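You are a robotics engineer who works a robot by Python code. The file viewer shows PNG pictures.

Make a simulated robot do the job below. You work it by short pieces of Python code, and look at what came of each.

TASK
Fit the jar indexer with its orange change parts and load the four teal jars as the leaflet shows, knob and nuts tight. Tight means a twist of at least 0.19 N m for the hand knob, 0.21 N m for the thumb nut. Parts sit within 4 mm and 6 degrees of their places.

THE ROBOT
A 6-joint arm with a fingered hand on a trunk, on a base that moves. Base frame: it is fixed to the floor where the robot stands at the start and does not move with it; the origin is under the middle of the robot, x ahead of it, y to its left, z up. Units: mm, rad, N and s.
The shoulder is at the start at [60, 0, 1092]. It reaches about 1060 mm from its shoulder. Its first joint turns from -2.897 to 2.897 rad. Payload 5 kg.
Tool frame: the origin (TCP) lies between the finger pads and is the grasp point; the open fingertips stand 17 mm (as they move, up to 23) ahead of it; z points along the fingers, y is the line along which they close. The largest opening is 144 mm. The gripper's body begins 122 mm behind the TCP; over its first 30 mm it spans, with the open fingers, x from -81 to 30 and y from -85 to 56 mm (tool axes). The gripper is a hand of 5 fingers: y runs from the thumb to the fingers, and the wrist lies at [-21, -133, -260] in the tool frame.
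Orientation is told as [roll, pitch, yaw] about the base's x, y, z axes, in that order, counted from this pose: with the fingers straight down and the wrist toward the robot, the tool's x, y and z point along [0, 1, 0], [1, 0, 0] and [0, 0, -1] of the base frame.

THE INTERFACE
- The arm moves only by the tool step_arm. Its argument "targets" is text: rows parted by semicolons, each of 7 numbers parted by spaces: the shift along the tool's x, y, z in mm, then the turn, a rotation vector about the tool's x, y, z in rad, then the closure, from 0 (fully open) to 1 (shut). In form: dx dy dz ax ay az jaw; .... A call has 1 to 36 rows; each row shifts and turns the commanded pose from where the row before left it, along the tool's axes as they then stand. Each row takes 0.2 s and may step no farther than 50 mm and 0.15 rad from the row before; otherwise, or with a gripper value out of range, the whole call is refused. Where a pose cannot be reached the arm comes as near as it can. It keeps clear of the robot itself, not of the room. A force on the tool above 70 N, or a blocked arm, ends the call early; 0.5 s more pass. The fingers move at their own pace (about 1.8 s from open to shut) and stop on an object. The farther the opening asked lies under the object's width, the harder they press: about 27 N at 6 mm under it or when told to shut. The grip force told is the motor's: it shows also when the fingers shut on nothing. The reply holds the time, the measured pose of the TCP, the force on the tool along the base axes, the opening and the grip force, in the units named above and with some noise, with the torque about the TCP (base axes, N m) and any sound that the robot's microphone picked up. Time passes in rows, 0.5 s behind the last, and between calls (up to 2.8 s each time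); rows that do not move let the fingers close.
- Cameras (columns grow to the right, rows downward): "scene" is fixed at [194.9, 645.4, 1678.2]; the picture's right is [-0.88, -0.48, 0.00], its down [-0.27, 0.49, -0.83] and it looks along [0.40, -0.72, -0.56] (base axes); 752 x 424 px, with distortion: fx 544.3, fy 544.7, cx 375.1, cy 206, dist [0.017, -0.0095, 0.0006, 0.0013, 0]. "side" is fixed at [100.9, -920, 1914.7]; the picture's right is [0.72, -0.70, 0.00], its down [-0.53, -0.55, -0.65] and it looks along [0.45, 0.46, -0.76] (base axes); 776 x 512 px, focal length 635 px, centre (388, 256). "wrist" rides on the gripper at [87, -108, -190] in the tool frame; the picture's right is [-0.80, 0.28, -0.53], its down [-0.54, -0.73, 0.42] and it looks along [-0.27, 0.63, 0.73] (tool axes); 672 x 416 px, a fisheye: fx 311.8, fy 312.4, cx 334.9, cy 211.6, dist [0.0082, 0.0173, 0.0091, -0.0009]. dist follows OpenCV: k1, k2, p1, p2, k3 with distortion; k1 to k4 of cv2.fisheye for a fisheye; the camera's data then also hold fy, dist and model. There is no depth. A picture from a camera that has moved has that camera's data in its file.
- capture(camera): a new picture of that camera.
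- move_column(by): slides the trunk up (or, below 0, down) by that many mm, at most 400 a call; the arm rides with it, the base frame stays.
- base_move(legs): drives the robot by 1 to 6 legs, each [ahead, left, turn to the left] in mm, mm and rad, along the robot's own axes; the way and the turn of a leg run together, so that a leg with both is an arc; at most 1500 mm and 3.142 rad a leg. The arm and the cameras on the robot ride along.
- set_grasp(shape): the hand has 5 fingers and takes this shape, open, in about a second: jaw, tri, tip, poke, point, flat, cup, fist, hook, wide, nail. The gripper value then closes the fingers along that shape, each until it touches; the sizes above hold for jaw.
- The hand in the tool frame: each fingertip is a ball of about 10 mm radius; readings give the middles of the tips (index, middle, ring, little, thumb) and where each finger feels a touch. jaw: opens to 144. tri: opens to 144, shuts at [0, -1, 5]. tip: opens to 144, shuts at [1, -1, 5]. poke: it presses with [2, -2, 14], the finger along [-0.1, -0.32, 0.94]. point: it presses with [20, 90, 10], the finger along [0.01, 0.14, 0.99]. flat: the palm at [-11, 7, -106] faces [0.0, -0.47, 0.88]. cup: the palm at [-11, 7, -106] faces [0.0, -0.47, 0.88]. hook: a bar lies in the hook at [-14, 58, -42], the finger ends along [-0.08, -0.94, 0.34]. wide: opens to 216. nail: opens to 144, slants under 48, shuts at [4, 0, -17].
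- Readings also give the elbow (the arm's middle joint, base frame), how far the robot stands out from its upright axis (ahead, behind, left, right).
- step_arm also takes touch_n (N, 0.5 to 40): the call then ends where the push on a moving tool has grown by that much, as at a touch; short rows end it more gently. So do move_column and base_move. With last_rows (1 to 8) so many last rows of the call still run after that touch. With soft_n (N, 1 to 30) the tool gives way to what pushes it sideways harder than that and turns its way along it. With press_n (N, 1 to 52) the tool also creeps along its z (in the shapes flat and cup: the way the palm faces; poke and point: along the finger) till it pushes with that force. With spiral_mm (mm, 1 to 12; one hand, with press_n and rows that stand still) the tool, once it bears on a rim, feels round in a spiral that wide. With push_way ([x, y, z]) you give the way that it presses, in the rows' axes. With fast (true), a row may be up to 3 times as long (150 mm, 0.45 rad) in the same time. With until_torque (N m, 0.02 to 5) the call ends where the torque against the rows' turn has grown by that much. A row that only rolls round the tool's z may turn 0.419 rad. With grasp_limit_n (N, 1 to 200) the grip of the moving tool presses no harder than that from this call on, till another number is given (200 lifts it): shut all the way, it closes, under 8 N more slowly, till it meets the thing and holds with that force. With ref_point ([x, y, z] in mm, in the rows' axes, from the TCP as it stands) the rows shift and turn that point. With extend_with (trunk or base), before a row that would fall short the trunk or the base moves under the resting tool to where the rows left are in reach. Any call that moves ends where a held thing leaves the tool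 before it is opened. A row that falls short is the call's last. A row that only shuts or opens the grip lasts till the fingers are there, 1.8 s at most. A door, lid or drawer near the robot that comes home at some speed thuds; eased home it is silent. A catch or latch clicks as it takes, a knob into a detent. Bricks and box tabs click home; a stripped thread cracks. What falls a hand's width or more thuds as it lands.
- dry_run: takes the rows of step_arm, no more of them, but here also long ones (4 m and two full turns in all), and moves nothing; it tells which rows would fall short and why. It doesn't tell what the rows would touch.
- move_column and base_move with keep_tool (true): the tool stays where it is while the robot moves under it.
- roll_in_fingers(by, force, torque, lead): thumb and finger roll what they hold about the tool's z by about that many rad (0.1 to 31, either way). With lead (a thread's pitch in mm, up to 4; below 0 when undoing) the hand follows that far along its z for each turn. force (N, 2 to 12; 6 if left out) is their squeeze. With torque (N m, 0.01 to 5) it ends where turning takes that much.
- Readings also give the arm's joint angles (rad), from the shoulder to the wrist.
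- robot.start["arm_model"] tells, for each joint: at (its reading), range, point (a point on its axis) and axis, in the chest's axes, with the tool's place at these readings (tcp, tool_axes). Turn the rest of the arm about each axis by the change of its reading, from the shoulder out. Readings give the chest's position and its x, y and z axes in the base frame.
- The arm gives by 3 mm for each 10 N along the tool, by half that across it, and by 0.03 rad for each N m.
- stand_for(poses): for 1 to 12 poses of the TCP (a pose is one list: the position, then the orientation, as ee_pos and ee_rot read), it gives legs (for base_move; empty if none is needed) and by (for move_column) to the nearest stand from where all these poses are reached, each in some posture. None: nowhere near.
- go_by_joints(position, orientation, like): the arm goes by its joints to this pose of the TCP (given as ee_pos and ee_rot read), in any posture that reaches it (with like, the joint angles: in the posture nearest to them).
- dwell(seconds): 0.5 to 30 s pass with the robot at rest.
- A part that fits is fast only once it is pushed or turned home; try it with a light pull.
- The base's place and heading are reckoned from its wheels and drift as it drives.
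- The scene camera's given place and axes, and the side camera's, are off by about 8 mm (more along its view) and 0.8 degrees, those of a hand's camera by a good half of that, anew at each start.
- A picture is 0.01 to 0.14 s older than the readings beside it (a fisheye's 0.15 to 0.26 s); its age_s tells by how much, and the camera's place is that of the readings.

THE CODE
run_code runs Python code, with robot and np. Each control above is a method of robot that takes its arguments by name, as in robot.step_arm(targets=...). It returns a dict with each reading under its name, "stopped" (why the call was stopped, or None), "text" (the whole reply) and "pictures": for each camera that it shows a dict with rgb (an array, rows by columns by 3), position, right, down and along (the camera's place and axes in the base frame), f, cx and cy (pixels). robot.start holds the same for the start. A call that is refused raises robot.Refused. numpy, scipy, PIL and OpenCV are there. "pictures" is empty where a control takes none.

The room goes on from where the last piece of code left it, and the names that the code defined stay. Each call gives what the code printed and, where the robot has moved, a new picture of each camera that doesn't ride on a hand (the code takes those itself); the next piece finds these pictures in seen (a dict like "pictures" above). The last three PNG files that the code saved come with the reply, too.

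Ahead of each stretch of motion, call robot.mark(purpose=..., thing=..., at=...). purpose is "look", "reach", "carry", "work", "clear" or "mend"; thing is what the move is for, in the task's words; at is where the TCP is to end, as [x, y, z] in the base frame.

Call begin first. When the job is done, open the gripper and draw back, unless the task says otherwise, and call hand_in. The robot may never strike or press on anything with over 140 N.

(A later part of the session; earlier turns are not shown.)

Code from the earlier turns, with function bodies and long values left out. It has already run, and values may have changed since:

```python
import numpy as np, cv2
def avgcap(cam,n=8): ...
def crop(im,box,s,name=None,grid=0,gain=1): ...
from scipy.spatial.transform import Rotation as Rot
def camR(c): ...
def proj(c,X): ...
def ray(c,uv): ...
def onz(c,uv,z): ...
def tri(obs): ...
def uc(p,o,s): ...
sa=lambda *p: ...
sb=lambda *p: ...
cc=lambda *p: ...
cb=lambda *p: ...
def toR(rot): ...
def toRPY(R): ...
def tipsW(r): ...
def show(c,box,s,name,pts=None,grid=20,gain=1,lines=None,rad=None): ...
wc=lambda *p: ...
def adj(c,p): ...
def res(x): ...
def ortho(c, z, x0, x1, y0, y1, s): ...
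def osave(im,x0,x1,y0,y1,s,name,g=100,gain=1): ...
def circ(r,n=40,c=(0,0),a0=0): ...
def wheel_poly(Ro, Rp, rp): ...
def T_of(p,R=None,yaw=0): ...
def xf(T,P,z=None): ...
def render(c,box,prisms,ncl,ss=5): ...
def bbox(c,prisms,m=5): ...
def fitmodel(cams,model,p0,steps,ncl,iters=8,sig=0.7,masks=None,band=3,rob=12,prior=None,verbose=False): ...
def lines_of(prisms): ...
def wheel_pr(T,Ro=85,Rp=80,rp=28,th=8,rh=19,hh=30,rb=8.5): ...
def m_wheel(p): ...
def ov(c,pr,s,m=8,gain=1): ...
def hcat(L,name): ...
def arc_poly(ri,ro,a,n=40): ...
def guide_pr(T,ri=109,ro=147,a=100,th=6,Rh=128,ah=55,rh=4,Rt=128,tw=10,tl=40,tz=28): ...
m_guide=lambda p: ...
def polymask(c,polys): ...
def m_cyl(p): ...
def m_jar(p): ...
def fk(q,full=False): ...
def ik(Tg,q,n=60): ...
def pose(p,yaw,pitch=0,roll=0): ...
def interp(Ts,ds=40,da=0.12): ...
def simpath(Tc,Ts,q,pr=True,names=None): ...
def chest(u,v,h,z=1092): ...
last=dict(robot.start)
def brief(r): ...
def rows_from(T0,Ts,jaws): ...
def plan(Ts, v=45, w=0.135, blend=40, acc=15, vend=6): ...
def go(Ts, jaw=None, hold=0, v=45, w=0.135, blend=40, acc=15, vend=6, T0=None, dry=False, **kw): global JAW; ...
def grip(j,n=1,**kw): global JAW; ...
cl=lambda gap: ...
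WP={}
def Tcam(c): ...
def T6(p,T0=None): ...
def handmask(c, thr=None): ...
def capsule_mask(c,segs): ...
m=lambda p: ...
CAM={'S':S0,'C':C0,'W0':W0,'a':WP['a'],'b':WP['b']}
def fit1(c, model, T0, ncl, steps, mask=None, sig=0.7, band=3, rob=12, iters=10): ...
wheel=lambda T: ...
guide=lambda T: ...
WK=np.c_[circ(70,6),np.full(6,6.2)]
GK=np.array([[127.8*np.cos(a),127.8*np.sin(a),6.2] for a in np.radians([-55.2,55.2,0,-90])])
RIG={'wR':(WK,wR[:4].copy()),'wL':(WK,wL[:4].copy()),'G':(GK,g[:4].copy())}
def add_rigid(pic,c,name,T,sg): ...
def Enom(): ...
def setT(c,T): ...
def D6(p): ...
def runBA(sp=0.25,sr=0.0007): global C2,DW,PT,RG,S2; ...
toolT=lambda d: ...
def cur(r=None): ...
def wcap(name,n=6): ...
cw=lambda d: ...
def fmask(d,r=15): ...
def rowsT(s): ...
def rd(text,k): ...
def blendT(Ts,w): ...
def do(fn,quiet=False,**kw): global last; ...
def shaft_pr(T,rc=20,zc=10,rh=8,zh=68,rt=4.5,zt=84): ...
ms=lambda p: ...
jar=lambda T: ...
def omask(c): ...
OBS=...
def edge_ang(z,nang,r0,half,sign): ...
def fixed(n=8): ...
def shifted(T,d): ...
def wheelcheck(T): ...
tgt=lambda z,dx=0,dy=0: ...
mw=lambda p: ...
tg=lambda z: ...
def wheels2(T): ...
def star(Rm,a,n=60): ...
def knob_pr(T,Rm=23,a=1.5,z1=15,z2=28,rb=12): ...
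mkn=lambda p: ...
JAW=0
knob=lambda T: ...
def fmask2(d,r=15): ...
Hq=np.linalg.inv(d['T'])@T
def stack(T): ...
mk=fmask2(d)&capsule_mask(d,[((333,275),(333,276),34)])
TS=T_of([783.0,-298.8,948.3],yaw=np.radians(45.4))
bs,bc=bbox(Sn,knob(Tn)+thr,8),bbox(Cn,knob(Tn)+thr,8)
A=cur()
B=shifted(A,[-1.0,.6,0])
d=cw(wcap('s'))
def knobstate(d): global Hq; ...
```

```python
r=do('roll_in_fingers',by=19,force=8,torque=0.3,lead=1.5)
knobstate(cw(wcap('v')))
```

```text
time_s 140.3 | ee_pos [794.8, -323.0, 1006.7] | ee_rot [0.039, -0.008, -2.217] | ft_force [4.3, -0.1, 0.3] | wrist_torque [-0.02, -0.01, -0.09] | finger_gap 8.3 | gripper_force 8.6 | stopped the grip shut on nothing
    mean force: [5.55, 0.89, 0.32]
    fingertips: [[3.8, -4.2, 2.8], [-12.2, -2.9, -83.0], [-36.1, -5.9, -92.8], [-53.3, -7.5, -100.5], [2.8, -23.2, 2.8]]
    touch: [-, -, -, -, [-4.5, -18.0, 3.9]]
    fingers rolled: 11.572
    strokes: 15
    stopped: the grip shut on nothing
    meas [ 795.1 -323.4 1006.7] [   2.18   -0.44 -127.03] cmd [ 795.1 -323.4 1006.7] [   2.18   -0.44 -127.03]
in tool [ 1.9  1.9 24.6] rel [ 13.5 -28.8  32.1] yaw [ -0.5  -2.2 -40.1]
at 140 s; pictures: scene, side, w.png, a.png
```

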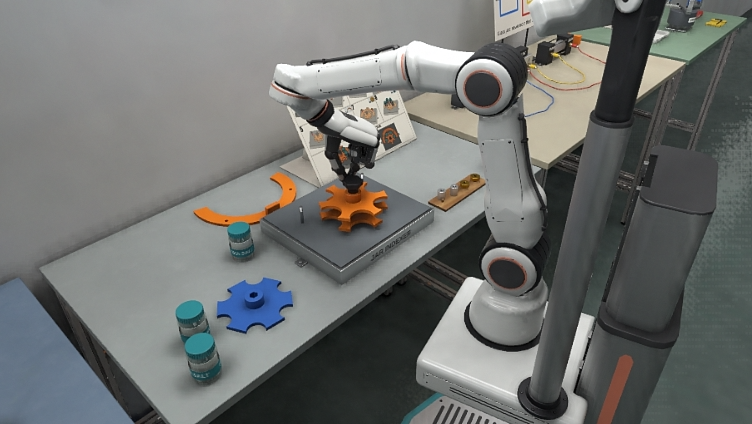

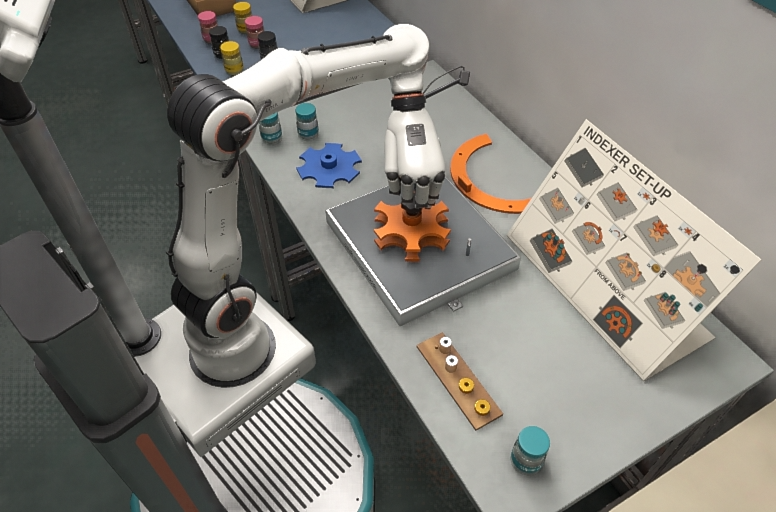

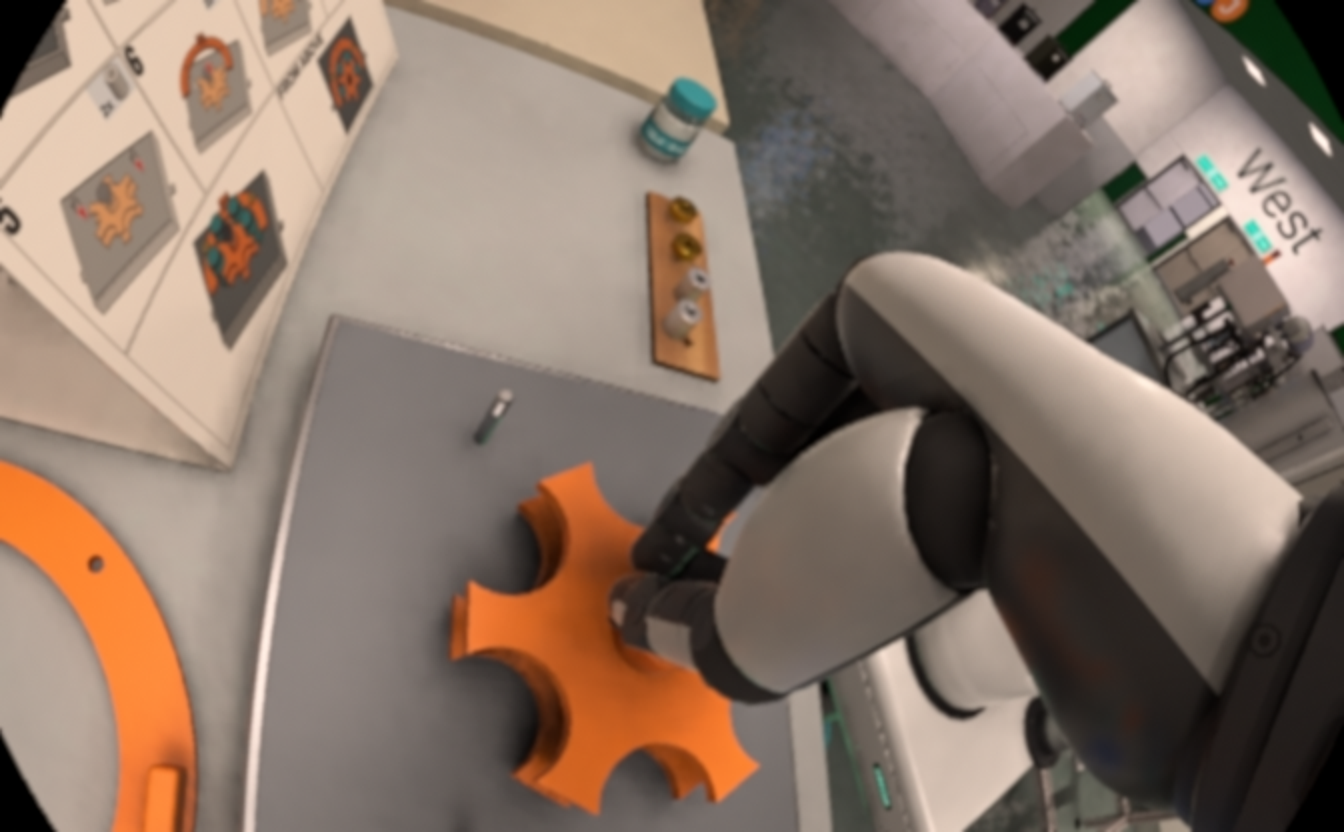

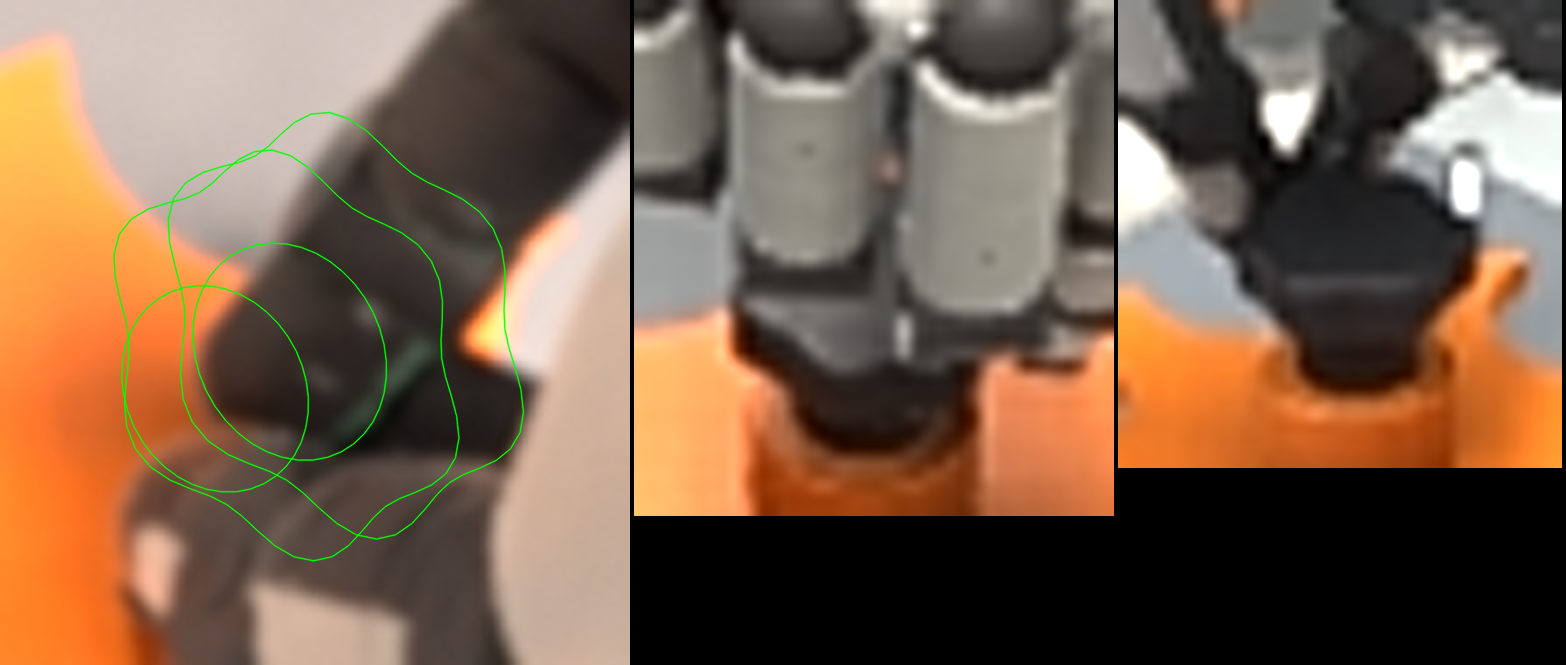

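```python
print(last['joint angles'])
robot.mark(purpose='mend',thing='hand knob',at=[783,-299,1004])
JAW=cl(12); A=cur()
KT=np.array([783.0,-298.8,0])
go([A@T_of([6,1,-4]),shifted(A@T_of([6,1,0]),[0,0,32]),pose(KT+[0,0,1042],-110)],jaw=[cl(12),cl(30),cl(90)],v=20,acc=8,blend=10,grasp_limit_n=200)
do('set_grasp',shape='tri'); JAW=0
d=cw(wcap('w')); Sn,Cn=fixed()
Tk=T_of([783,-298.8,978.3],yaw=np.radians(30))
best=[]
for y0 in(10,30,50):
    mkk=lambda p:knob(T_of(p[:3],yaw=np.radians(p[3])))
    p=fitmodel([d],mkk,[783,-298.8,978.3,y0],[.4,.4,0,1.5],4,iters=12,masks=[fmask(d)],sig=1.0,rob=20); print(p.round(1))
T=T_of(p[:3],yaw=np.radians(p[3]))
Tq=fit1(d,stack,TS,8,[.4,.4,.6,0,0,.3],fmask(d)&capsule_mask(d,[(proj(d,xf(T,[0,0,20]))[0],)*2+(34,)]),sig=1.0,band=4,iters=12); print(Tq[:3,3],np.degrees(Rot.from_matrix(Tq[:3,:3]).as_euler('xyz')))
hcat([ov(d,knob(T),7,m=15,gain=1.8),show(Sn,bs,12,None,lines=lines_of(knob(T_of([783,-298.8,978.3],T[:3,:3]))),grid=0,gain=1.5),show(Cn,bc,12,None,lines=lines_of(knob(T_of([783,-298.8,978.3],T[:3,:3]))),grid=0,gain=1.5)],'a.png')
```

```text
[-0.03, 0.134, 0.0, 1.726, -1.222, 2.08, 1.604]
time_s 142.0 | ee_pos [782.0, -299.8, 1042.1] | ee_rot [-0.006, 0.006, -1.914] | ft_force [-0.2, 0.1, 0.2] | wrist_torque [0.05, 0.04, 0.04] | finger_gap 68.9 | gripper_force 0.0 | stopped None
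    fingertips: [[0.5, 48.3, 5.7], [-11.9, -5.0, -67.2], [-34.7, -11.0, -79.4], [-51.9, -12.3, -88.2], [-0.6, -47.2, 4.1]]
    joints allow a turn about the tool's z of: [1.222, -3.665]
    meas [ 781.2 -299.9 1042.2] [  -0.36    0.34 -109.67] cmd [ 782.6 -299.1 1042.1] [  -0.09    0.08 -109.92]
time_s 143.0 | ee_pos [782.0, -299.9, 1042.1] | ee_rot [-0.006, 0.006, -1.916] | ft_force [-0.5, -0.7, -0.3] | wrist_torque [0.03, -0.02, -0.01] | finger_gap 131.6 | gripper_force 0.1 | stopped None
    fingertips: [[11.5, 73.8, 6.8], [-13.2, 73.8, 4.9], [-34.7, -11.0, -79.4], [-51.9, -12.3, -88.2], [0.1, -81.9, 2.3]]
    meas [ 781.3 -299.9 1042.2] [  -0.35    0.34 -109.76] cmd [ 782.2 -299.3 1042.1] [  -0.16    0.15 -109.88]
[ 781.5 -299.5  978.3   30.9]
[ 781.5 -299.5  978.3   30.8]
[ 781.5 -299.5  978.3   30.8]
[ 783.00781936 -298.61084785  950.48874362] [ 0.          0.         45.74002378]
at 143 s; pictures: scene, side, w.png, a.png
```

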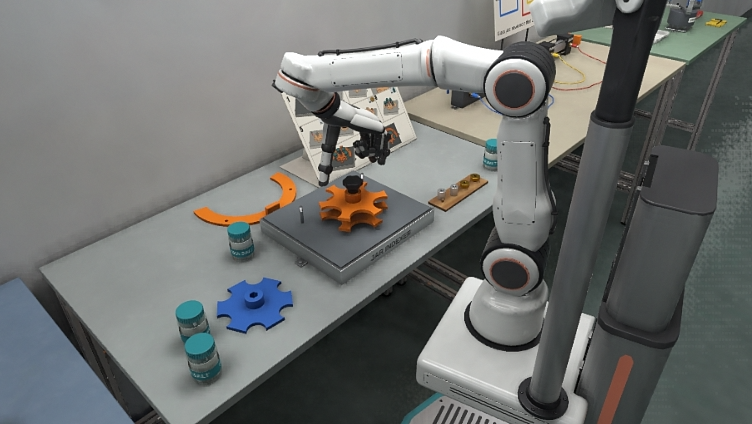

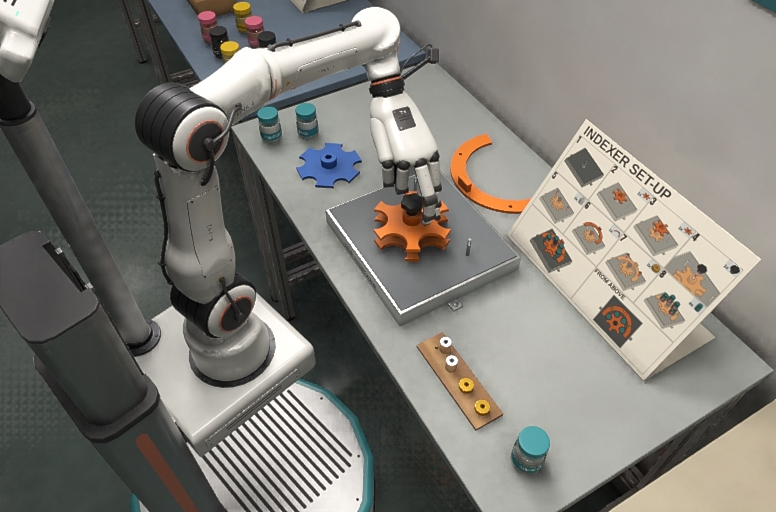

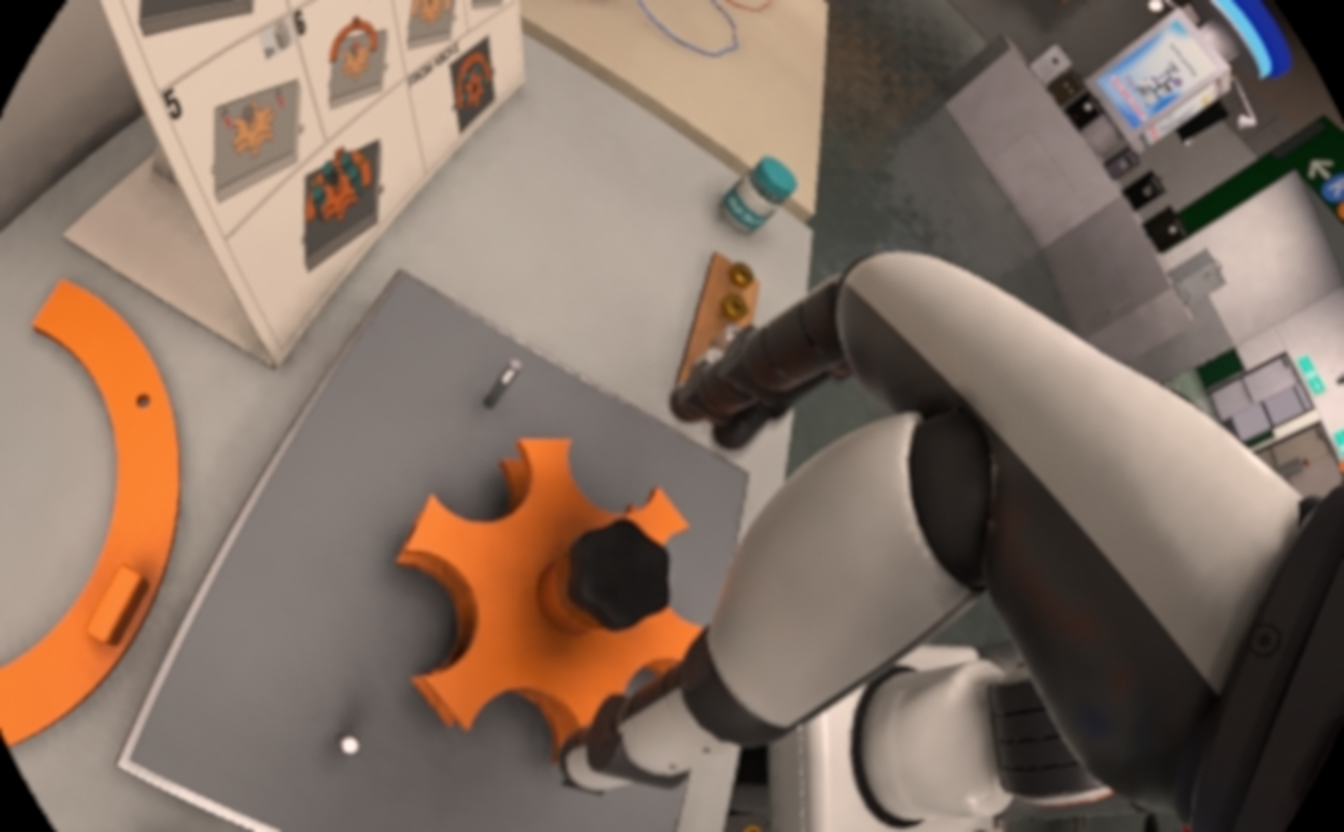

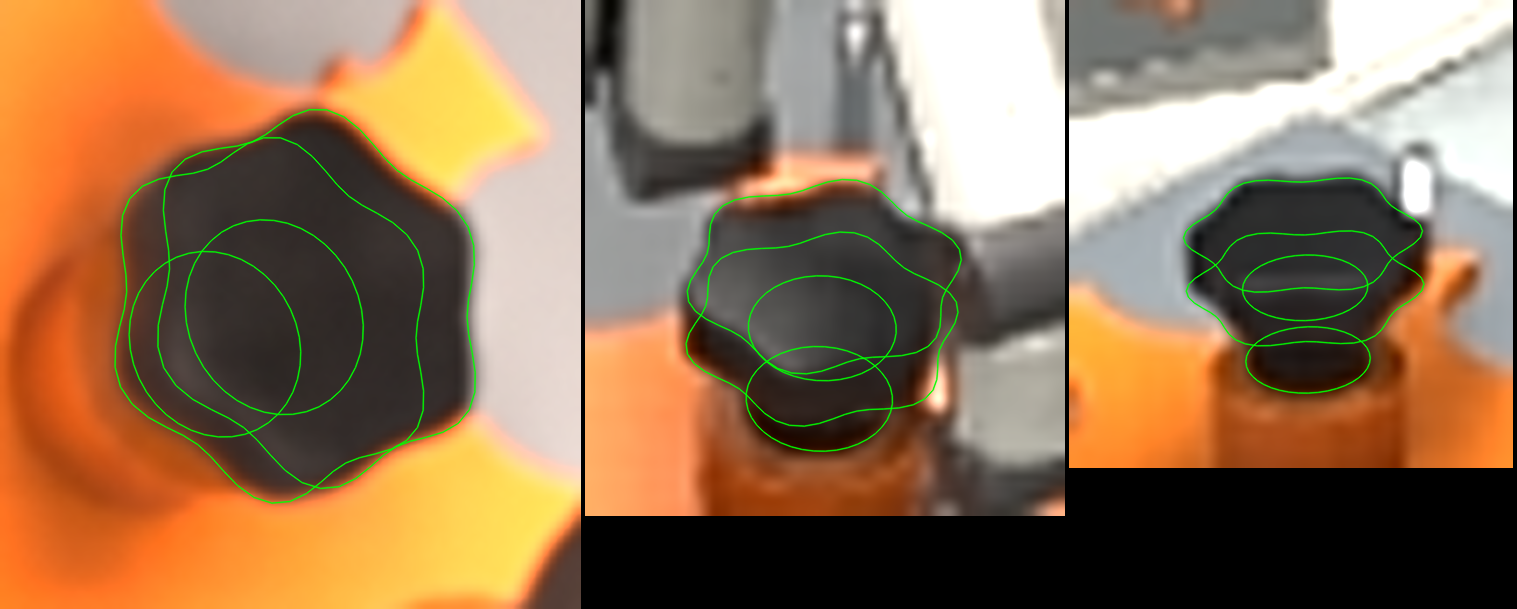

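```python
Hk=np.linalg.inv(d['T'])@Tq; c0=(cur()@Hk)[:3,3]; print(c0)
c0=(c0+[783,-298.8,0])/2
B=pose([c0[0],c0[1],1006],-110)@T_of([0,-0.7,0])
go([shifted(B,[0,0,18]),B],jaw=[cl(80),cl(60)],v=10,acc=5,vend=4,blend=8)
grip(cl(34),2)
robot.mark(purpose='work',thing='hand knob',at=[783,-299,1006])
r=do('step_arm',targets='; '.join(['0 0 0 0 0 0.015 %.4f'%JAW]*30),until_torque=0.3,ref_point=[0,0.7,0])
d=cw(wcap('x'))
p=fitmodel([d],mkk,[783,-298.8,978.3,30.8+np.degrees(toRPY(d['T'][:3,:3])[2])+110],[.4,.4,0,1.5],4,iters=12,masks=[fmask(d)],sig=1.0,rob=20); print(p.round(1))
hcat([ov(d,mkk(p),7,m=15,gain=1.8)],'a.png')
```

```text
[ 784.33603508 -298.2622727   951.28006125]
time_s 144.9 | ee_pos [784.3, -298.7, 1004.6] | ee_rot [0.0, -0.001, -1.917] | ft_force [-0.4, 0.1, 0.0] | wrist_torque [0.0, 0.02, 0.0] | finger_gap 63.7 | gripper_force 1.4 | stopped None
    fingertips: [[12.5, 40.9, 6.2], [-12.2, 41.2, 4.8], [-35.0, -9.7, -78.0], [-51.9, -12.3, -88.2], [-0.3, -44.0, 4.6]]
    joints allow a turn about the tool's z of: [2.269, -3.665]
    meas [ 784.  -298.7 1004.9] [   0.03   -0.01 -109.85] cmd [ 783.9 -298.1 1005.7] [   0.01   -0.   -109.96]
time_s 146.6 | ee_pos [784.3, -298.6, 1004.7] | ee_rot [0.0, -0.001, -1.917] | ft_force [0.0, 0.6, -0.4] | wrist_torque [-0.03, -0.01, -0.04] | finger_gap 36.7 | gripper_force 19.0 | stopped None
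    mean force: [0.11, 0.42, 0.07]
    fingertips: [[13.5, 27.2, 5.1], [-12.8, 29.0, 4.6], [-35.8, -9.5, -88.8], [-50.6, -9.8, -97.2], [0.3, -28.9, 4.0]]
    touch: [[9.7, 21.8, 6.4], [-9.6, 22.9, 5.9], -, -, [-0.6, -20.8, 5.6]]
    joints allow a turn about the tool's z of: [2.269, -3.665]
    meas [ 784.  -298.6 1005. ] [   0.03   -0.01 -109.86] cmd [ 783.9 -298.2 1005.5] [   0.01   -0.01 -109.94]
time_s 149.5 | ee_pos [784.7, -298.9, 1004.9] | ee_rot [-0.002, 0.0, -2.016] | ft_force [1.0, 0.2, -0.6] | wrist_torque [-0.01, 0.03, 0.28] | finger_gap 37.2 | gripper_force 14.6 | stopped stopped in row 9: the torque grew by the amount asked; the commanded pose is now the measured one
    fingertips: [[13.5, 27.2, 5.1], [-12.6, 29.6, 5.0], [-36.1, -5.9, -92.9], [-52.8, -7.9, -100.0], [-1.6, -30.9, 3.7]]
    touch: [[8.7, 20.6, 5.2], [-9.9, 23.1, 5.8], -, -, [-1.2, -20.9, 5.0]]
    joints allow a turn about the tool's z of: [2.094, -3.84]
    stopped in row 9: the torque grew by the amount asked; the commanded pose is now the measured one
    meas [ 784.2 -298.7 1004.7] [  -0.11   -0.02 -115.52] cmd [ 784.2 -298.7 1004.7] [  -0.11   -0.02 -115.52]
[ 781.4 -298.4  978.3   30.6]
at 150 s; pictures: scene, side, w.png, a.png
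```

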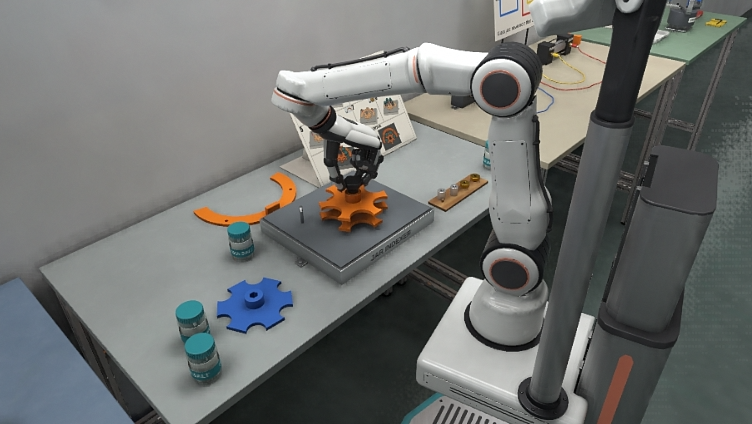

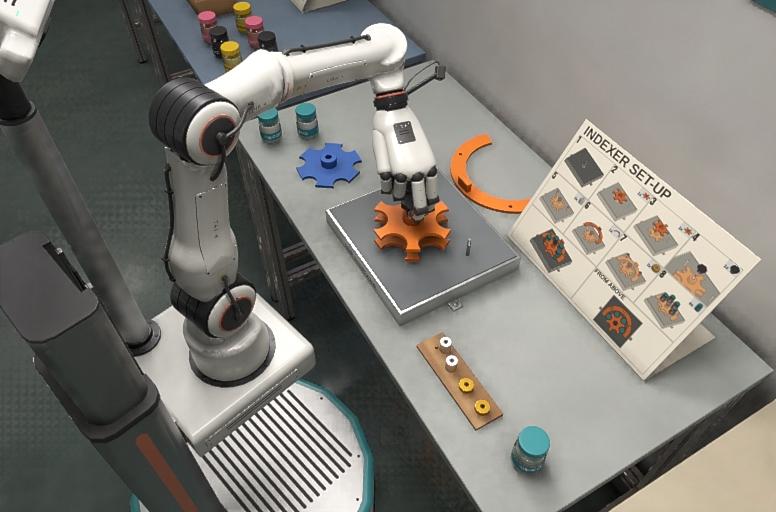

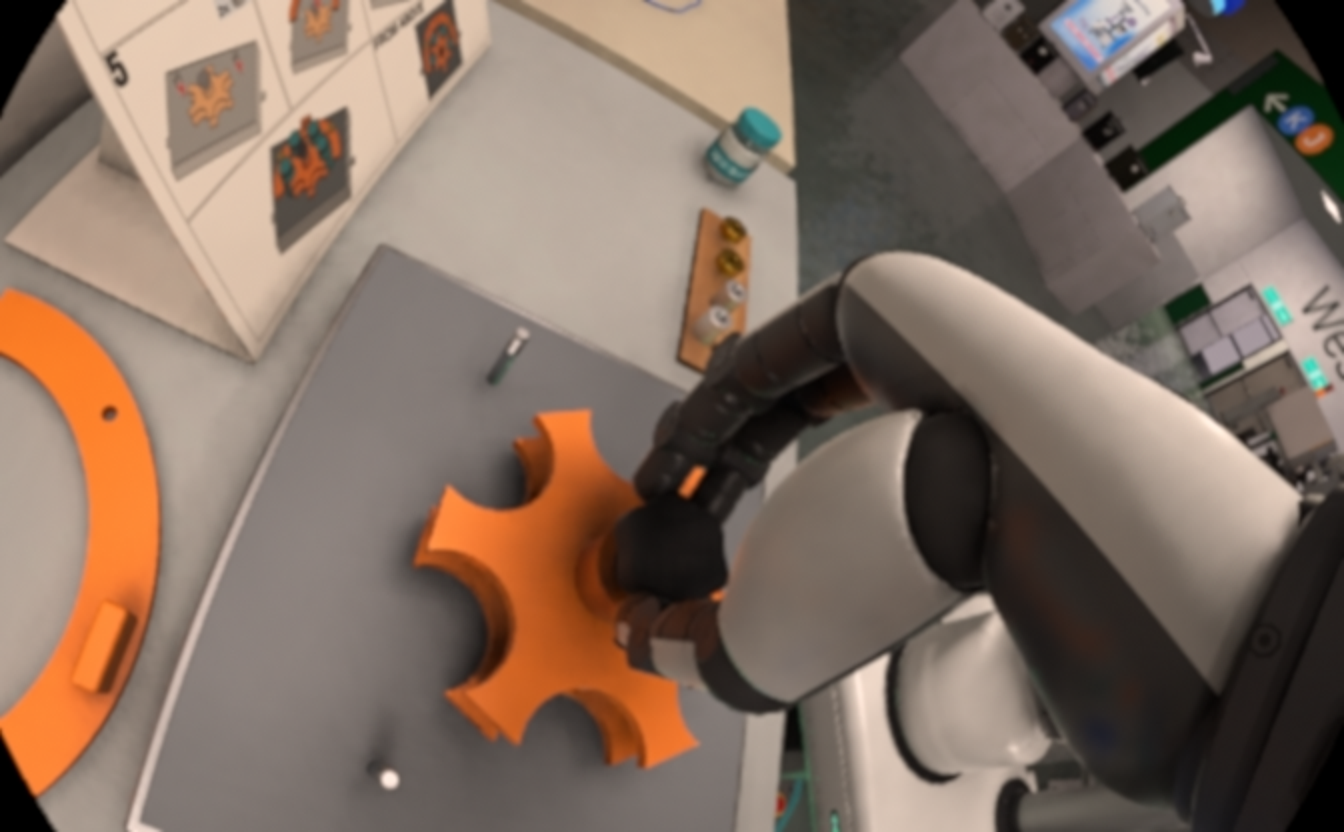

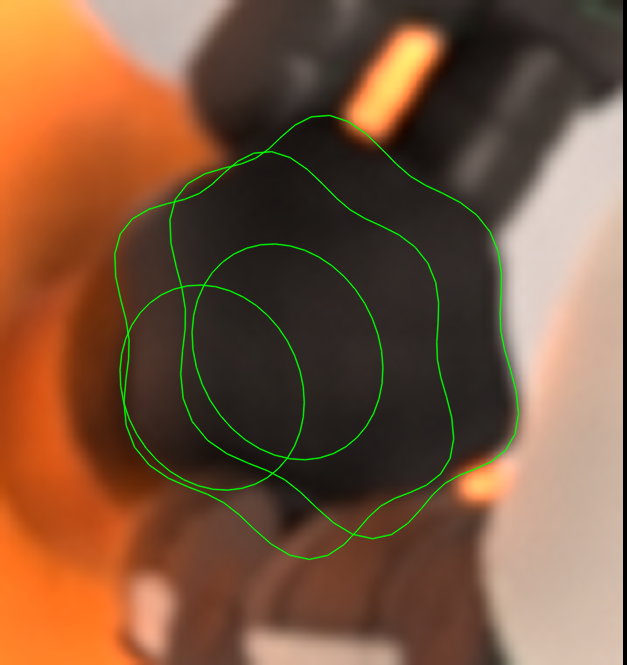

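```python
ims=[]
for k in 'wx':
    d=cw(WP[k])
    for s_ in('studR','studL'):
        uv=proj(d,[PT[s_],PT[s_+'b']]); c0=uv.mean(0).round().astype(int); box=(c0[0]-20,max(0,c0[1]-22),c0[0]+20,min(416,c0[1]+22))
        ims.append(show(d,box,11,None,[PT[s_],PT[s_+'b']],grid=5))
hcat(ims,'a.png')
ims=[]
for c in(S2,C2):
    for s_ in('studR','studL'):
        uv=proj(c,[PT[s_],PT[s_+'b']]); c0=uv.mean(0).round().astype(int); box=(c0[0]-10,c0[1]-14,c0[0]+10,c0[1]+14)
        ims.append(show(c,box,22,None,[PT[s_],PT[s_+'b']],grid=5))
hcat(ims,'b.png')
```

```text
at 150 s; pictures: a.png, b.png
```

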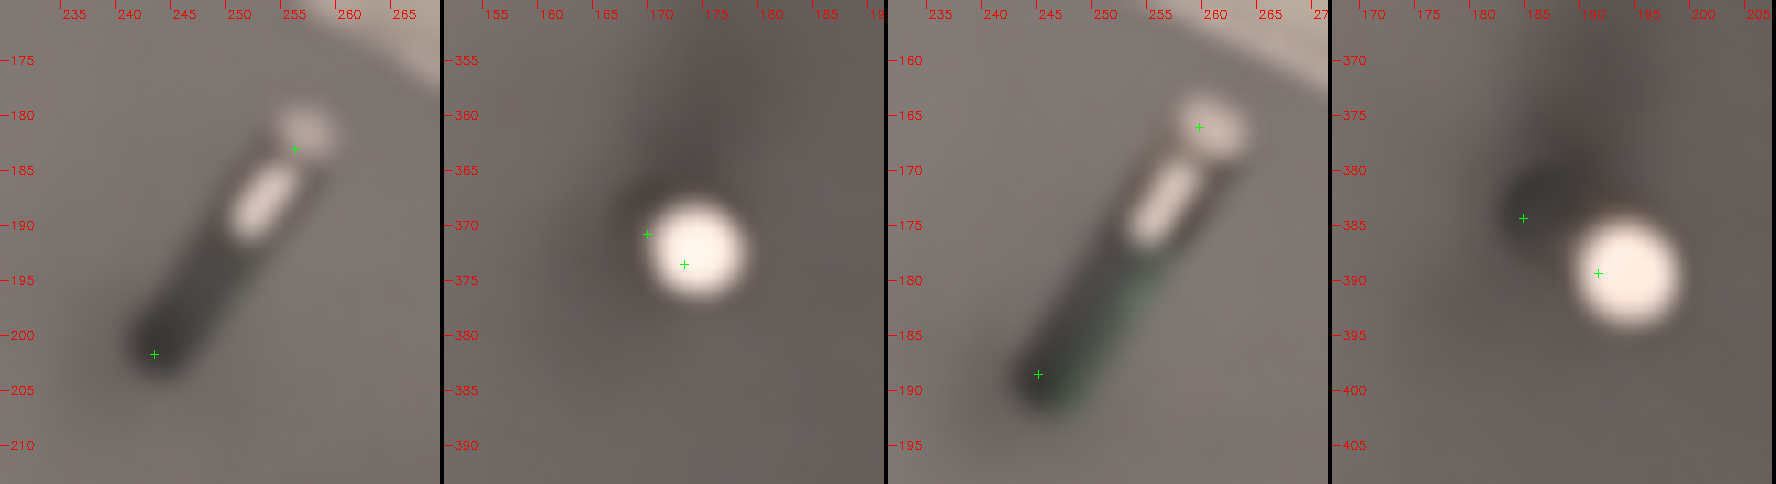

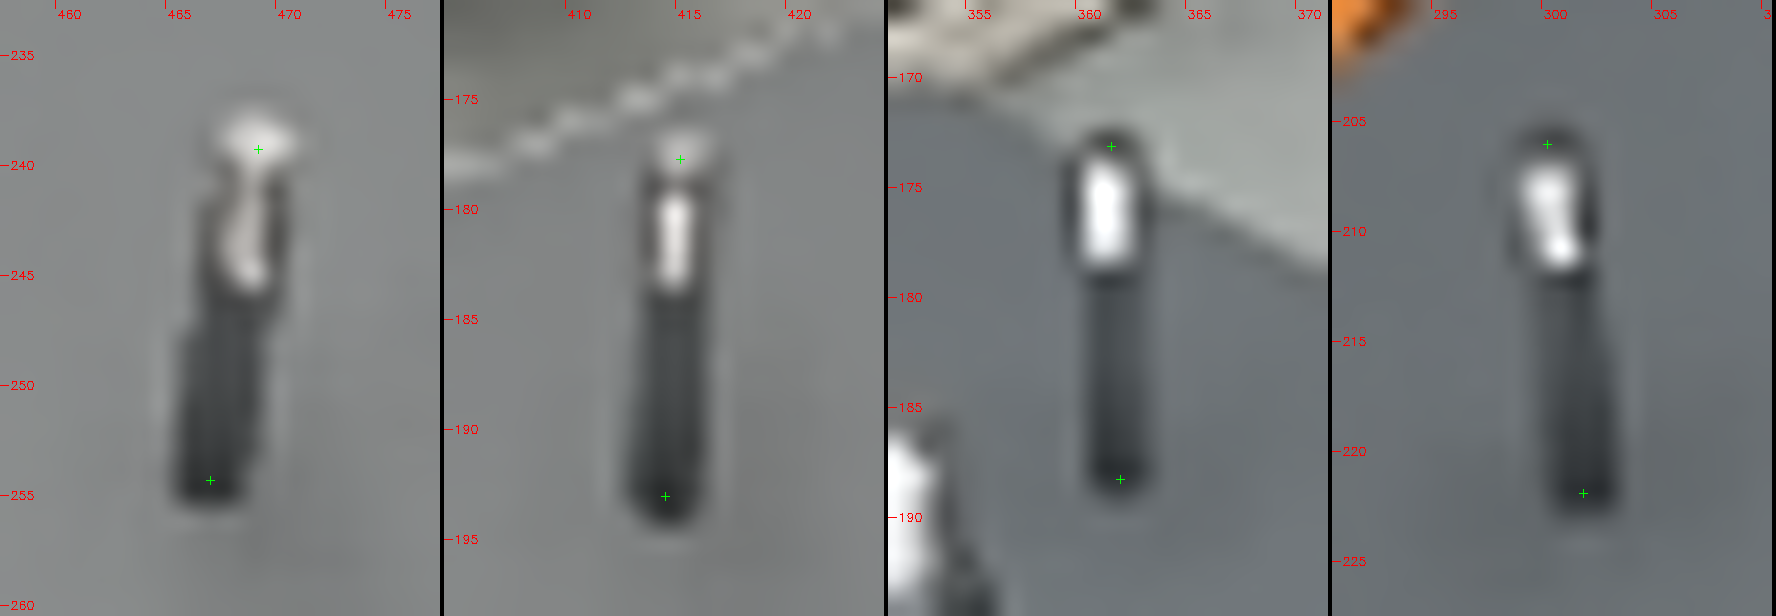

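```python
for k in 'wxq': CAM[k]=WP[k]
for pic,k,uv,sg in[('w','studR',(257.3,181.6),.4),('w','studRb',(244.2,201.0),.6),('w','studL',(174.5,372.2),.3),('x','studR',(260.9,166.4),.4),('x','studRb',(245.8,189.0),.6),('x','studL',(194.4,389.3),.3)]: OBS.append((pic,k,np.array(uv),sg))
OBS=[o for o in OBS if not(o[1]=='shaft' and o[0] in('C','a','W0')) and not(o[0]=='a' and o[1] in('studL','studR'))]
RIG['ST']=(WK,np.array([783,-298.8,948.3,45.4]))
for k in 'wxq':
    d=cw(WP[k]); mk_=(fmask if k!='q' else fmask2)(d)&capsule_mask(d,[(proj(d,[783,-298.8,1000 if k!='q' else 1015])[0],)*2+(36,)])
    add_rigid(k,d,'ST',fit1(d,stack,TS,8,[.4,.4,.6,0,0,.3],mk_,sig=1.0,band=4,iters=12),0.4)
    if k!='q':
        Tg=fit1(d,guide,T_of(RG['G'][:3],yaw=np.radians(RG['G'][3])),6,[.5,.5,1,0,0,.3],handmask(d),sig=1.0)
        for i in(1,2): OBS.append((k,('G',i),proj(d,xf(Tg,GK[i]))[0],0.4))
for pic,c in zip('SC',fixed()): add_rigid(pic,c,'ST',fit1(c,stack,TS,8,[.5,.5,0,0,0,.3],omask(c)),0.4)
runBA(sp=0.8,sr=0.0017)
robot.mark(purpose='clear',thing='hand knob',at=[783,-299,1045])
grip(cl(64))
A=cur(); S1p=PT['sp1']
robot.mark(purpose='reach',thing='first spacer',at=[643,-526.5,891])
go([shifted(A,[0,0,48]),pose([680,-480,1030],-45),pose([S1p[0],S1p[1],935],-28)],jaw=[cl(64),cl(50),cl(42)],v=45,blend=[22,60],hold=1)
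d=cw(wcap('y'))
```

```text
cost 29.8 n 493 wrist [-0.1324  0.2392 -0.7746 -0.0052 -0.004  -0.0033] sd [0.7185 0.6949 1.0546 0.0016 0.0016 0.002 ] odo [ 4.1504 -1.1106  0.002 ]
shaft [ 780.3 -299.4  994.6] [1.  0.7 1.8]; studL [ 878.5 -216.2  952.8] [0.8 0.7 1.2]; studR [ 826.3 -419.1  952.8] [0.6 0.6 1.2]; studLb [ 878.5 -216.2  905.4] [0.8 0.7 1.2]; studRb [ 826.3 -419.1  905.4] [0.6 0.6 1.2]; wB [830.9  30.7 890.9] [1.5 1.1 1.5]; sp1 [ 642.3 -526.8  893.6] [0.8 0.8 1.3]; sp2 [ 620.6 -561.7  893.6] [0.9 0.9 1.3]; n1 [ 608.2 -610.1  882.2] [0.9 0.9 1.3]; n2 [ 595.6 -658.5  882.2] [1.  0.9 1.3]; jR [ 581.5 -770.2  940.5] [1.2 1.  1.2]; jM [965.3 -88.7 940.5] [1.2 0.9 1.2]; jL1 [795.2 213.4 940.5] [1.8 1.2 1.2]; jL2 [872.9 159.5 940.6] [1.7 1.1 1.2]; knob [ 780.1 -843.7  889.3] [2.6 1.6 3.4]; {'wR': array([ 767.27, -649.37,  861.27,   29.31]), 'wL': array([1123.93,   53.09,  861.3 ,   28.96]), 'G': array([1132.32, -292.02,  861.32,  164.63]), 'wR2': array([ 818.  , -600.85,  860.98,   31.94]), 'wH': array([ 788.56, -409.31, 1008.34,   45.9 ]), 'ST': array([ 781.92, -298.64,  948.31,   45.83])}
bad []
tips [array([0.5, 0.3]), array([-0.4,  0.1])]
pp {'W0': [-0.0314, -0.0735, 0.0898, -0.0003, -0.0002, -0.0001], 'a': [-0.3447, -0.0111, -0.0753, -0.0002, 0.0005, 0.0], 'b': [-0.9075, -0.9073, -0.2888, -0.0007, 0.001, -0.0], 'c': [0.3207, 1.4905, -0.0331, 0.0005, -0.0007, 0.0004], 'd': [0.9618, -0.4514, 0.9932, 0.0002, -0.0004, -0.0004], 'f': [-0.9054, 0.3034, 0.2271, -0.0009, 0.0004, 0.0004], 'w': [-0.5408, 0.2864, -0.7623, 0.0007, -0.0004, 0.0005], 'x': [0.505, -0.4135, 0.6677, -0.0006, -0.0004, -0.0008], 'q': [0.7946, 0.1346, -0.4974, 0.0004, -0.0004, 0.0003]}
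time_s 151.2 | ee_pos [785.4, -299.4, 1006.1] | ee_rot [0.001, -0.001, -2.026] | ft_force [0.7, -0.4, 1.4] | wrist_torque [-0.02, -0.02, -0.01] | finger_gap 63.4 | gripper_force 0.0 | stopped None
    mean force: [0.28, -0.21, -0.18]
    fingertips: [[12.0, 42.1, 5.6], [-12.2, 41.9, 6.2], [-34.7, -8.6, -80.1], [-51.7, -11.9, -88.0], [-0.2, -42.8, 4.9]]
    joints allow a turn about the tool's z of: [2.094, -3.84]
    meas [ 785.1 -299.5 1006. ] [   0.      0.01 -116.07] cmd [ 784.4 -298.9 1005. ] [  -0.08   -0.02 -115.66]
time_s 154.1 | ee_pos [697.5, -448.1, 1034.3] | ee_rot [0.007, -0.001, -1.012] | ft_force [0.0, 0.3, -0.3] | wrist_torque [0.0, 0.02, 0.03] | finger_gap 51.0 | gripper_force 0.1 | stopped None
    fingertips: [[12.5, 35.1, 6.2], [-12.4, 36.2, 4.8], [-34.6, -10.2, -78.2], [-51.1, -12.1, -87.2], [-0.2, -37.1, 3.5]]
    out of reach, approached as far as the arm can: row 11 (row 11: the arm would meet the robot's body; short by 17.0 mm and 0.122 rad)
    joints allow a turn about the tool's z of: [3.665, 0.0]
    meas [ 697.  -448.6 1034.1] [  0.37  -0.11 -57.96] cmd [ 697.  -448.6 1034.1] [  0.37  -0.11 -57.96]
at 154 s; pictures: scene, side, w.png
```

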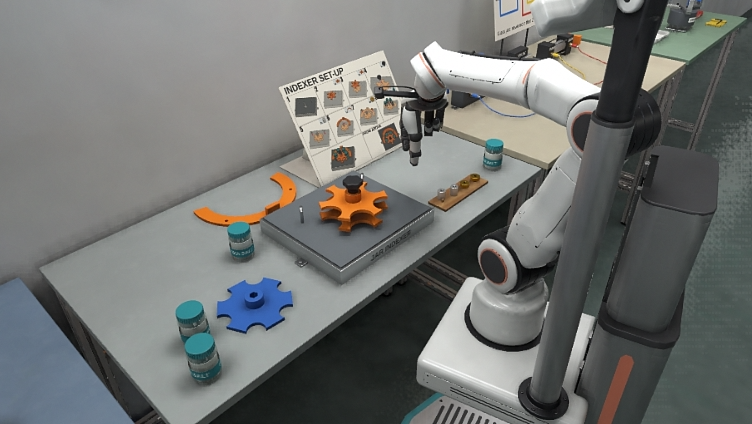

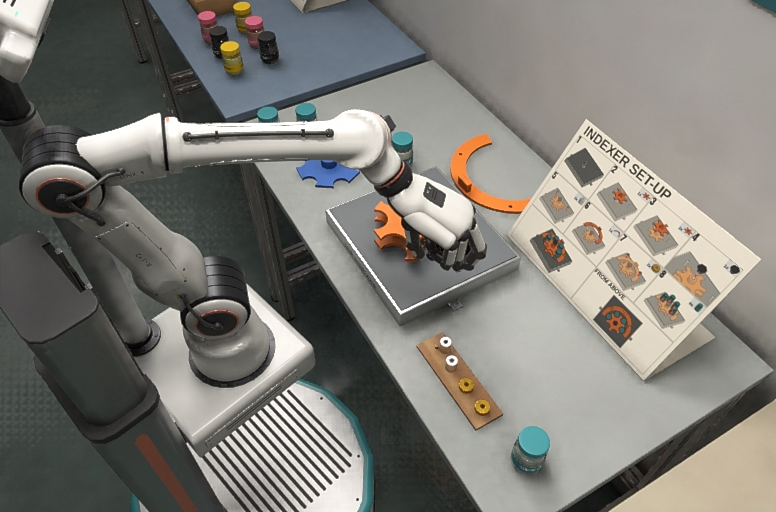

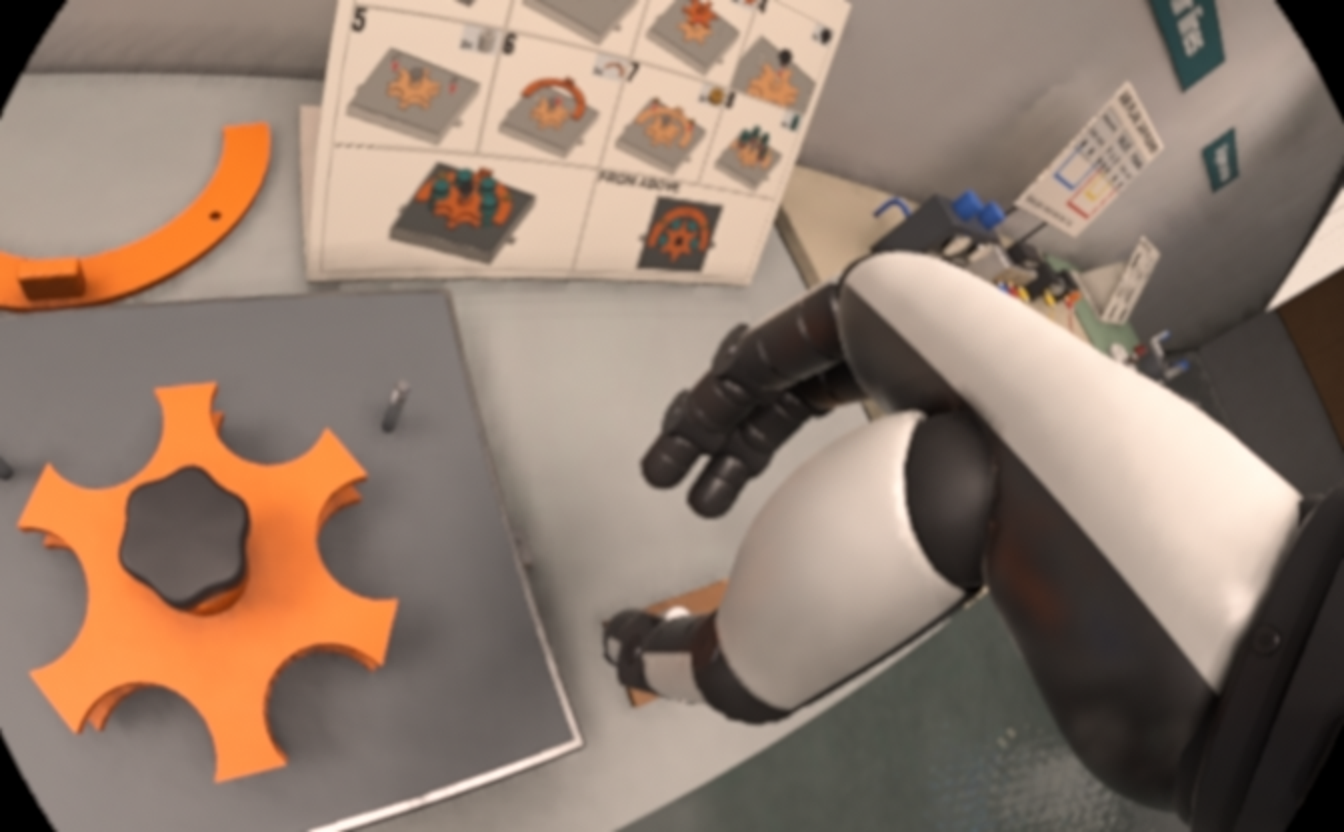

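```python
print(last['joint angles'],last['elbow'])
def dry(Ts,T0=None,**kw):
    T0=cur() if T0 is None else T0
    return robot.dry_run(targets=rows_from(T0,Ts,[JAW]*len(Ts)))['text']
def chestT(): return T_of(last['chest position'],np.array(last['chest axes']).T)
SL,SR=PT['studL'].copy(),PT['studR'].copy()
for yw in(-28,-15):
    Ts=[pose([690,-500,1005],-32),pose([S1p[0],S1p[1],935],yw),pose([S1p[0],S1p[1],891],yw),pose([S1p[0],S1p[1],940],yw),pose([760,-450,1050],-15),pose([SL[0],SL[1]-30,1050],-45),pose([SL[0],SL[1],985],-49.6),pose([SL[0],SL[1],929],-49.6)]
    print(yw,dry(Ts)); simpath(chestT(),[cur()]+Ts,np.array(last['joint angles']))
```

```text
[0.497, -0.487, 0.0, 2.241, -0.667, 0.988, 0.443] [246.6, -154.0, 1331.2]
-28 would fall short: row 1, 2, 3, 4, 5, 6 (row 1: the arm would meet the robot's body; short by 59.0 mm and 0.436 rad; another posture of the arm reaches the last pose; with extend_with the robot looks for a place from which the rows are in reach)
fingertips at the last pose, as now bent (base frame): [[910.0, -234.0, 921.0], [892.0, -250.0, 922.0], [845.0, -230.0, 1005.0], [831.0, -240.0, 1014.0], [854.0, -187.0, 923.0]]
0 err 0.2 smin 0.23 dq 0.30 [ 0.86 -0.38  2.23  0.08  0.79 -0.67] elbow [ 300. -143. 1344.]
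1 err 0.0 smin 0.23 dq 0.17 [ 1.06 -0.31  2.36  0.41  0.71 -1.16] elbow [ 326. -151. 1349.]
2 err 0.0 smin 0.20 dq 0.09 [ 1.06 -0.25  2.43  0.57  0.59 -1.28] elbow [ 337. -171. 1353.]
3 err 0.0 smin 0.22 dq 0.09 [ 1.06 -0.32  2.35  0.4   0.73 -1.15] elbow [ 325. -149. 1348.]
4 err 0.0 smin 0.25 dq 0.08 [ 0.7  -0.29  2.06  0.11  0.95 -0.86] elbow [ 312. -172. 1350.]
5 err 0.1 smin 0.26 dq 0.35 [-0.11 -0.11  1.89 -0.91  1.19  0.8 ] elbow [ 362. -213. 1356.]
6 err 0.0 smin 0.39 dq 0.14 [-0.2  -0.04  1.97 -1.    1.15  1.08] elbow [ 387. -208. 1355.]
7 err 0.0 smin 0.36 dq 0.08 [-0.2   0.02  2.06 -1.03  1.02  1.24] elbow [ 406. -204. 1353.]
-15 would fall short: row 1, 2, 3, 4, 5, 6 (row 1: the arm would meet the robot's body; short by 59.0 mm and 0.436 rad; another posture of the arm reaches the last pose; with extend_with the robot looks for a place from which the rows are in reach)
fingertips at the last pose, as now bent (base frame): [[910.0, -234.0, 921.0], [892.0, -250.0, 922.0], [845.0, -230.0, 1005.0], [831.0, -240.0, 1014.0], [854.0, -187.0, 923.0]]
0 err 0.2 smin 0.23 dq 0.30 [ 0.86 -0.38  2.23  0.08  0.79 -0.67] elbow [ 300. -143. 1344.]
1 err 0.1 smin 0.25 dq 0.31 [ 1.12 -0.24  2.3   0.49  0.89 -1.54] elbow [ 341. -171. 1353.]
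2 err 0.0 smin 0.28 dq 0.07 [ 1.12 -0.18  2.36  0.62  0.78 -1.64] elbow [ 351. -191. 1355.]
3 err 0.0 smin 0.29 dq 0.08 [ 1.12 -0.25  2.29  0.47  0.9  -1.53] elbow [ 340. -169. 1353.]
4 err 0.0 smin 0.29 dq 0.14 [ 0.7  -0.29  2.06  0.11  0.95 -0.86] elbow [ 312. -172. 1350.]
5 err 0.1 smin 0.26 dq 0.35 [-0.11 -0.11  1.89 -0.91  1.19  0.8 ] elbow [ 362. -213. 1356.]
6 err 0.0 smin 0.39 dq 0.14 [-0.2  -0.04  1.97 -1.    1.15  1.08] elbow [ 387. -208. 1355.]
7 err 0.0 smin 0.36 dq 0.08 [-0.2   0.02  2.06 -1.03  1.02  1.24] elbow [ 406. -204. 1353.]
at 154 s; pictures: scene, side
```

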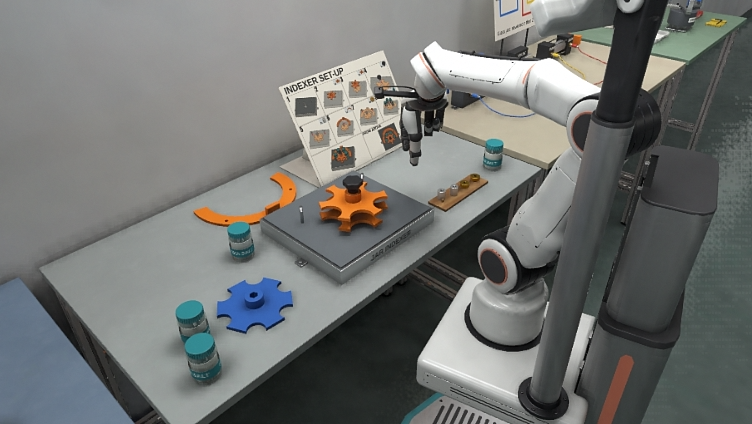

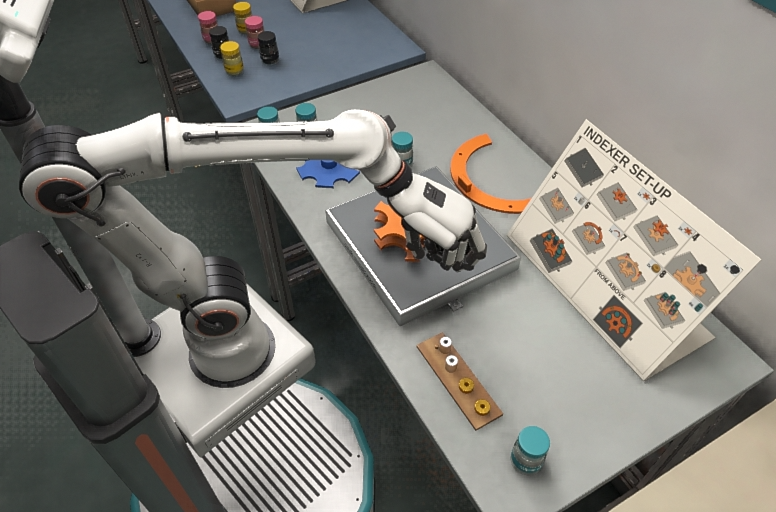

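```python
Ts=[pose([722,-520,1005],-38),pose([665,-535,965],-25),pose([S1p[0],S1p[1],935],-25)]
t=dry(Ts+[pose([S1p[0],S1p[1],891],-25),pose([S1p[0],S1p[1],940],-25),pose([790,-450,1050],-15),pose([SL[0],SL[1]-30,1050],-45),pose([SL[0],SL[1],985],-49.6),pose([SL[0],SL[1],929],-49.6)]); print(t)
def gos(Ts,**kw):
    # dry run of the very rows first
    P,si=plan([cur()]+Ts,kw.get('v',45),kw.get('w',.135),kw.get('blend',40),kw.get('acc',15),kw.get('vend',6))
    if len(P)>36: P=P[1::2]+[P[-1]]
    t=dry(P)
    if 'short' in t and 'no row' not in t: print('NOT MOVED:',t); return None
    return go(Ts,**kw)
if 'would fall short' not in t:
    JAW=cl(51)
    r=gos(Ts,jaw=cl(42),v=40,blend=[50,25],hold=1)
    d=cw(wcap('y'))
```

```text
would fall short: row 1, 2, 3, 4, 5, 6 (row 1: the arm would meet the robot's body; short by 81.0 mm and 0.349 rad; another posture of the arm reaches the last pose; with extend_with the robot looks for a place from which the rows are in reach)
fingertips at the last pose, as now bent (base frame): [[910.0, -234.0, 921.0], [892.0, -250.0, 922.0], [845.0, -230.0, 1005.0], [831.0, -240.0, 1014.0], [854.0, -187.0, 923.0]]
at 154 s; pictures: scene, side
```

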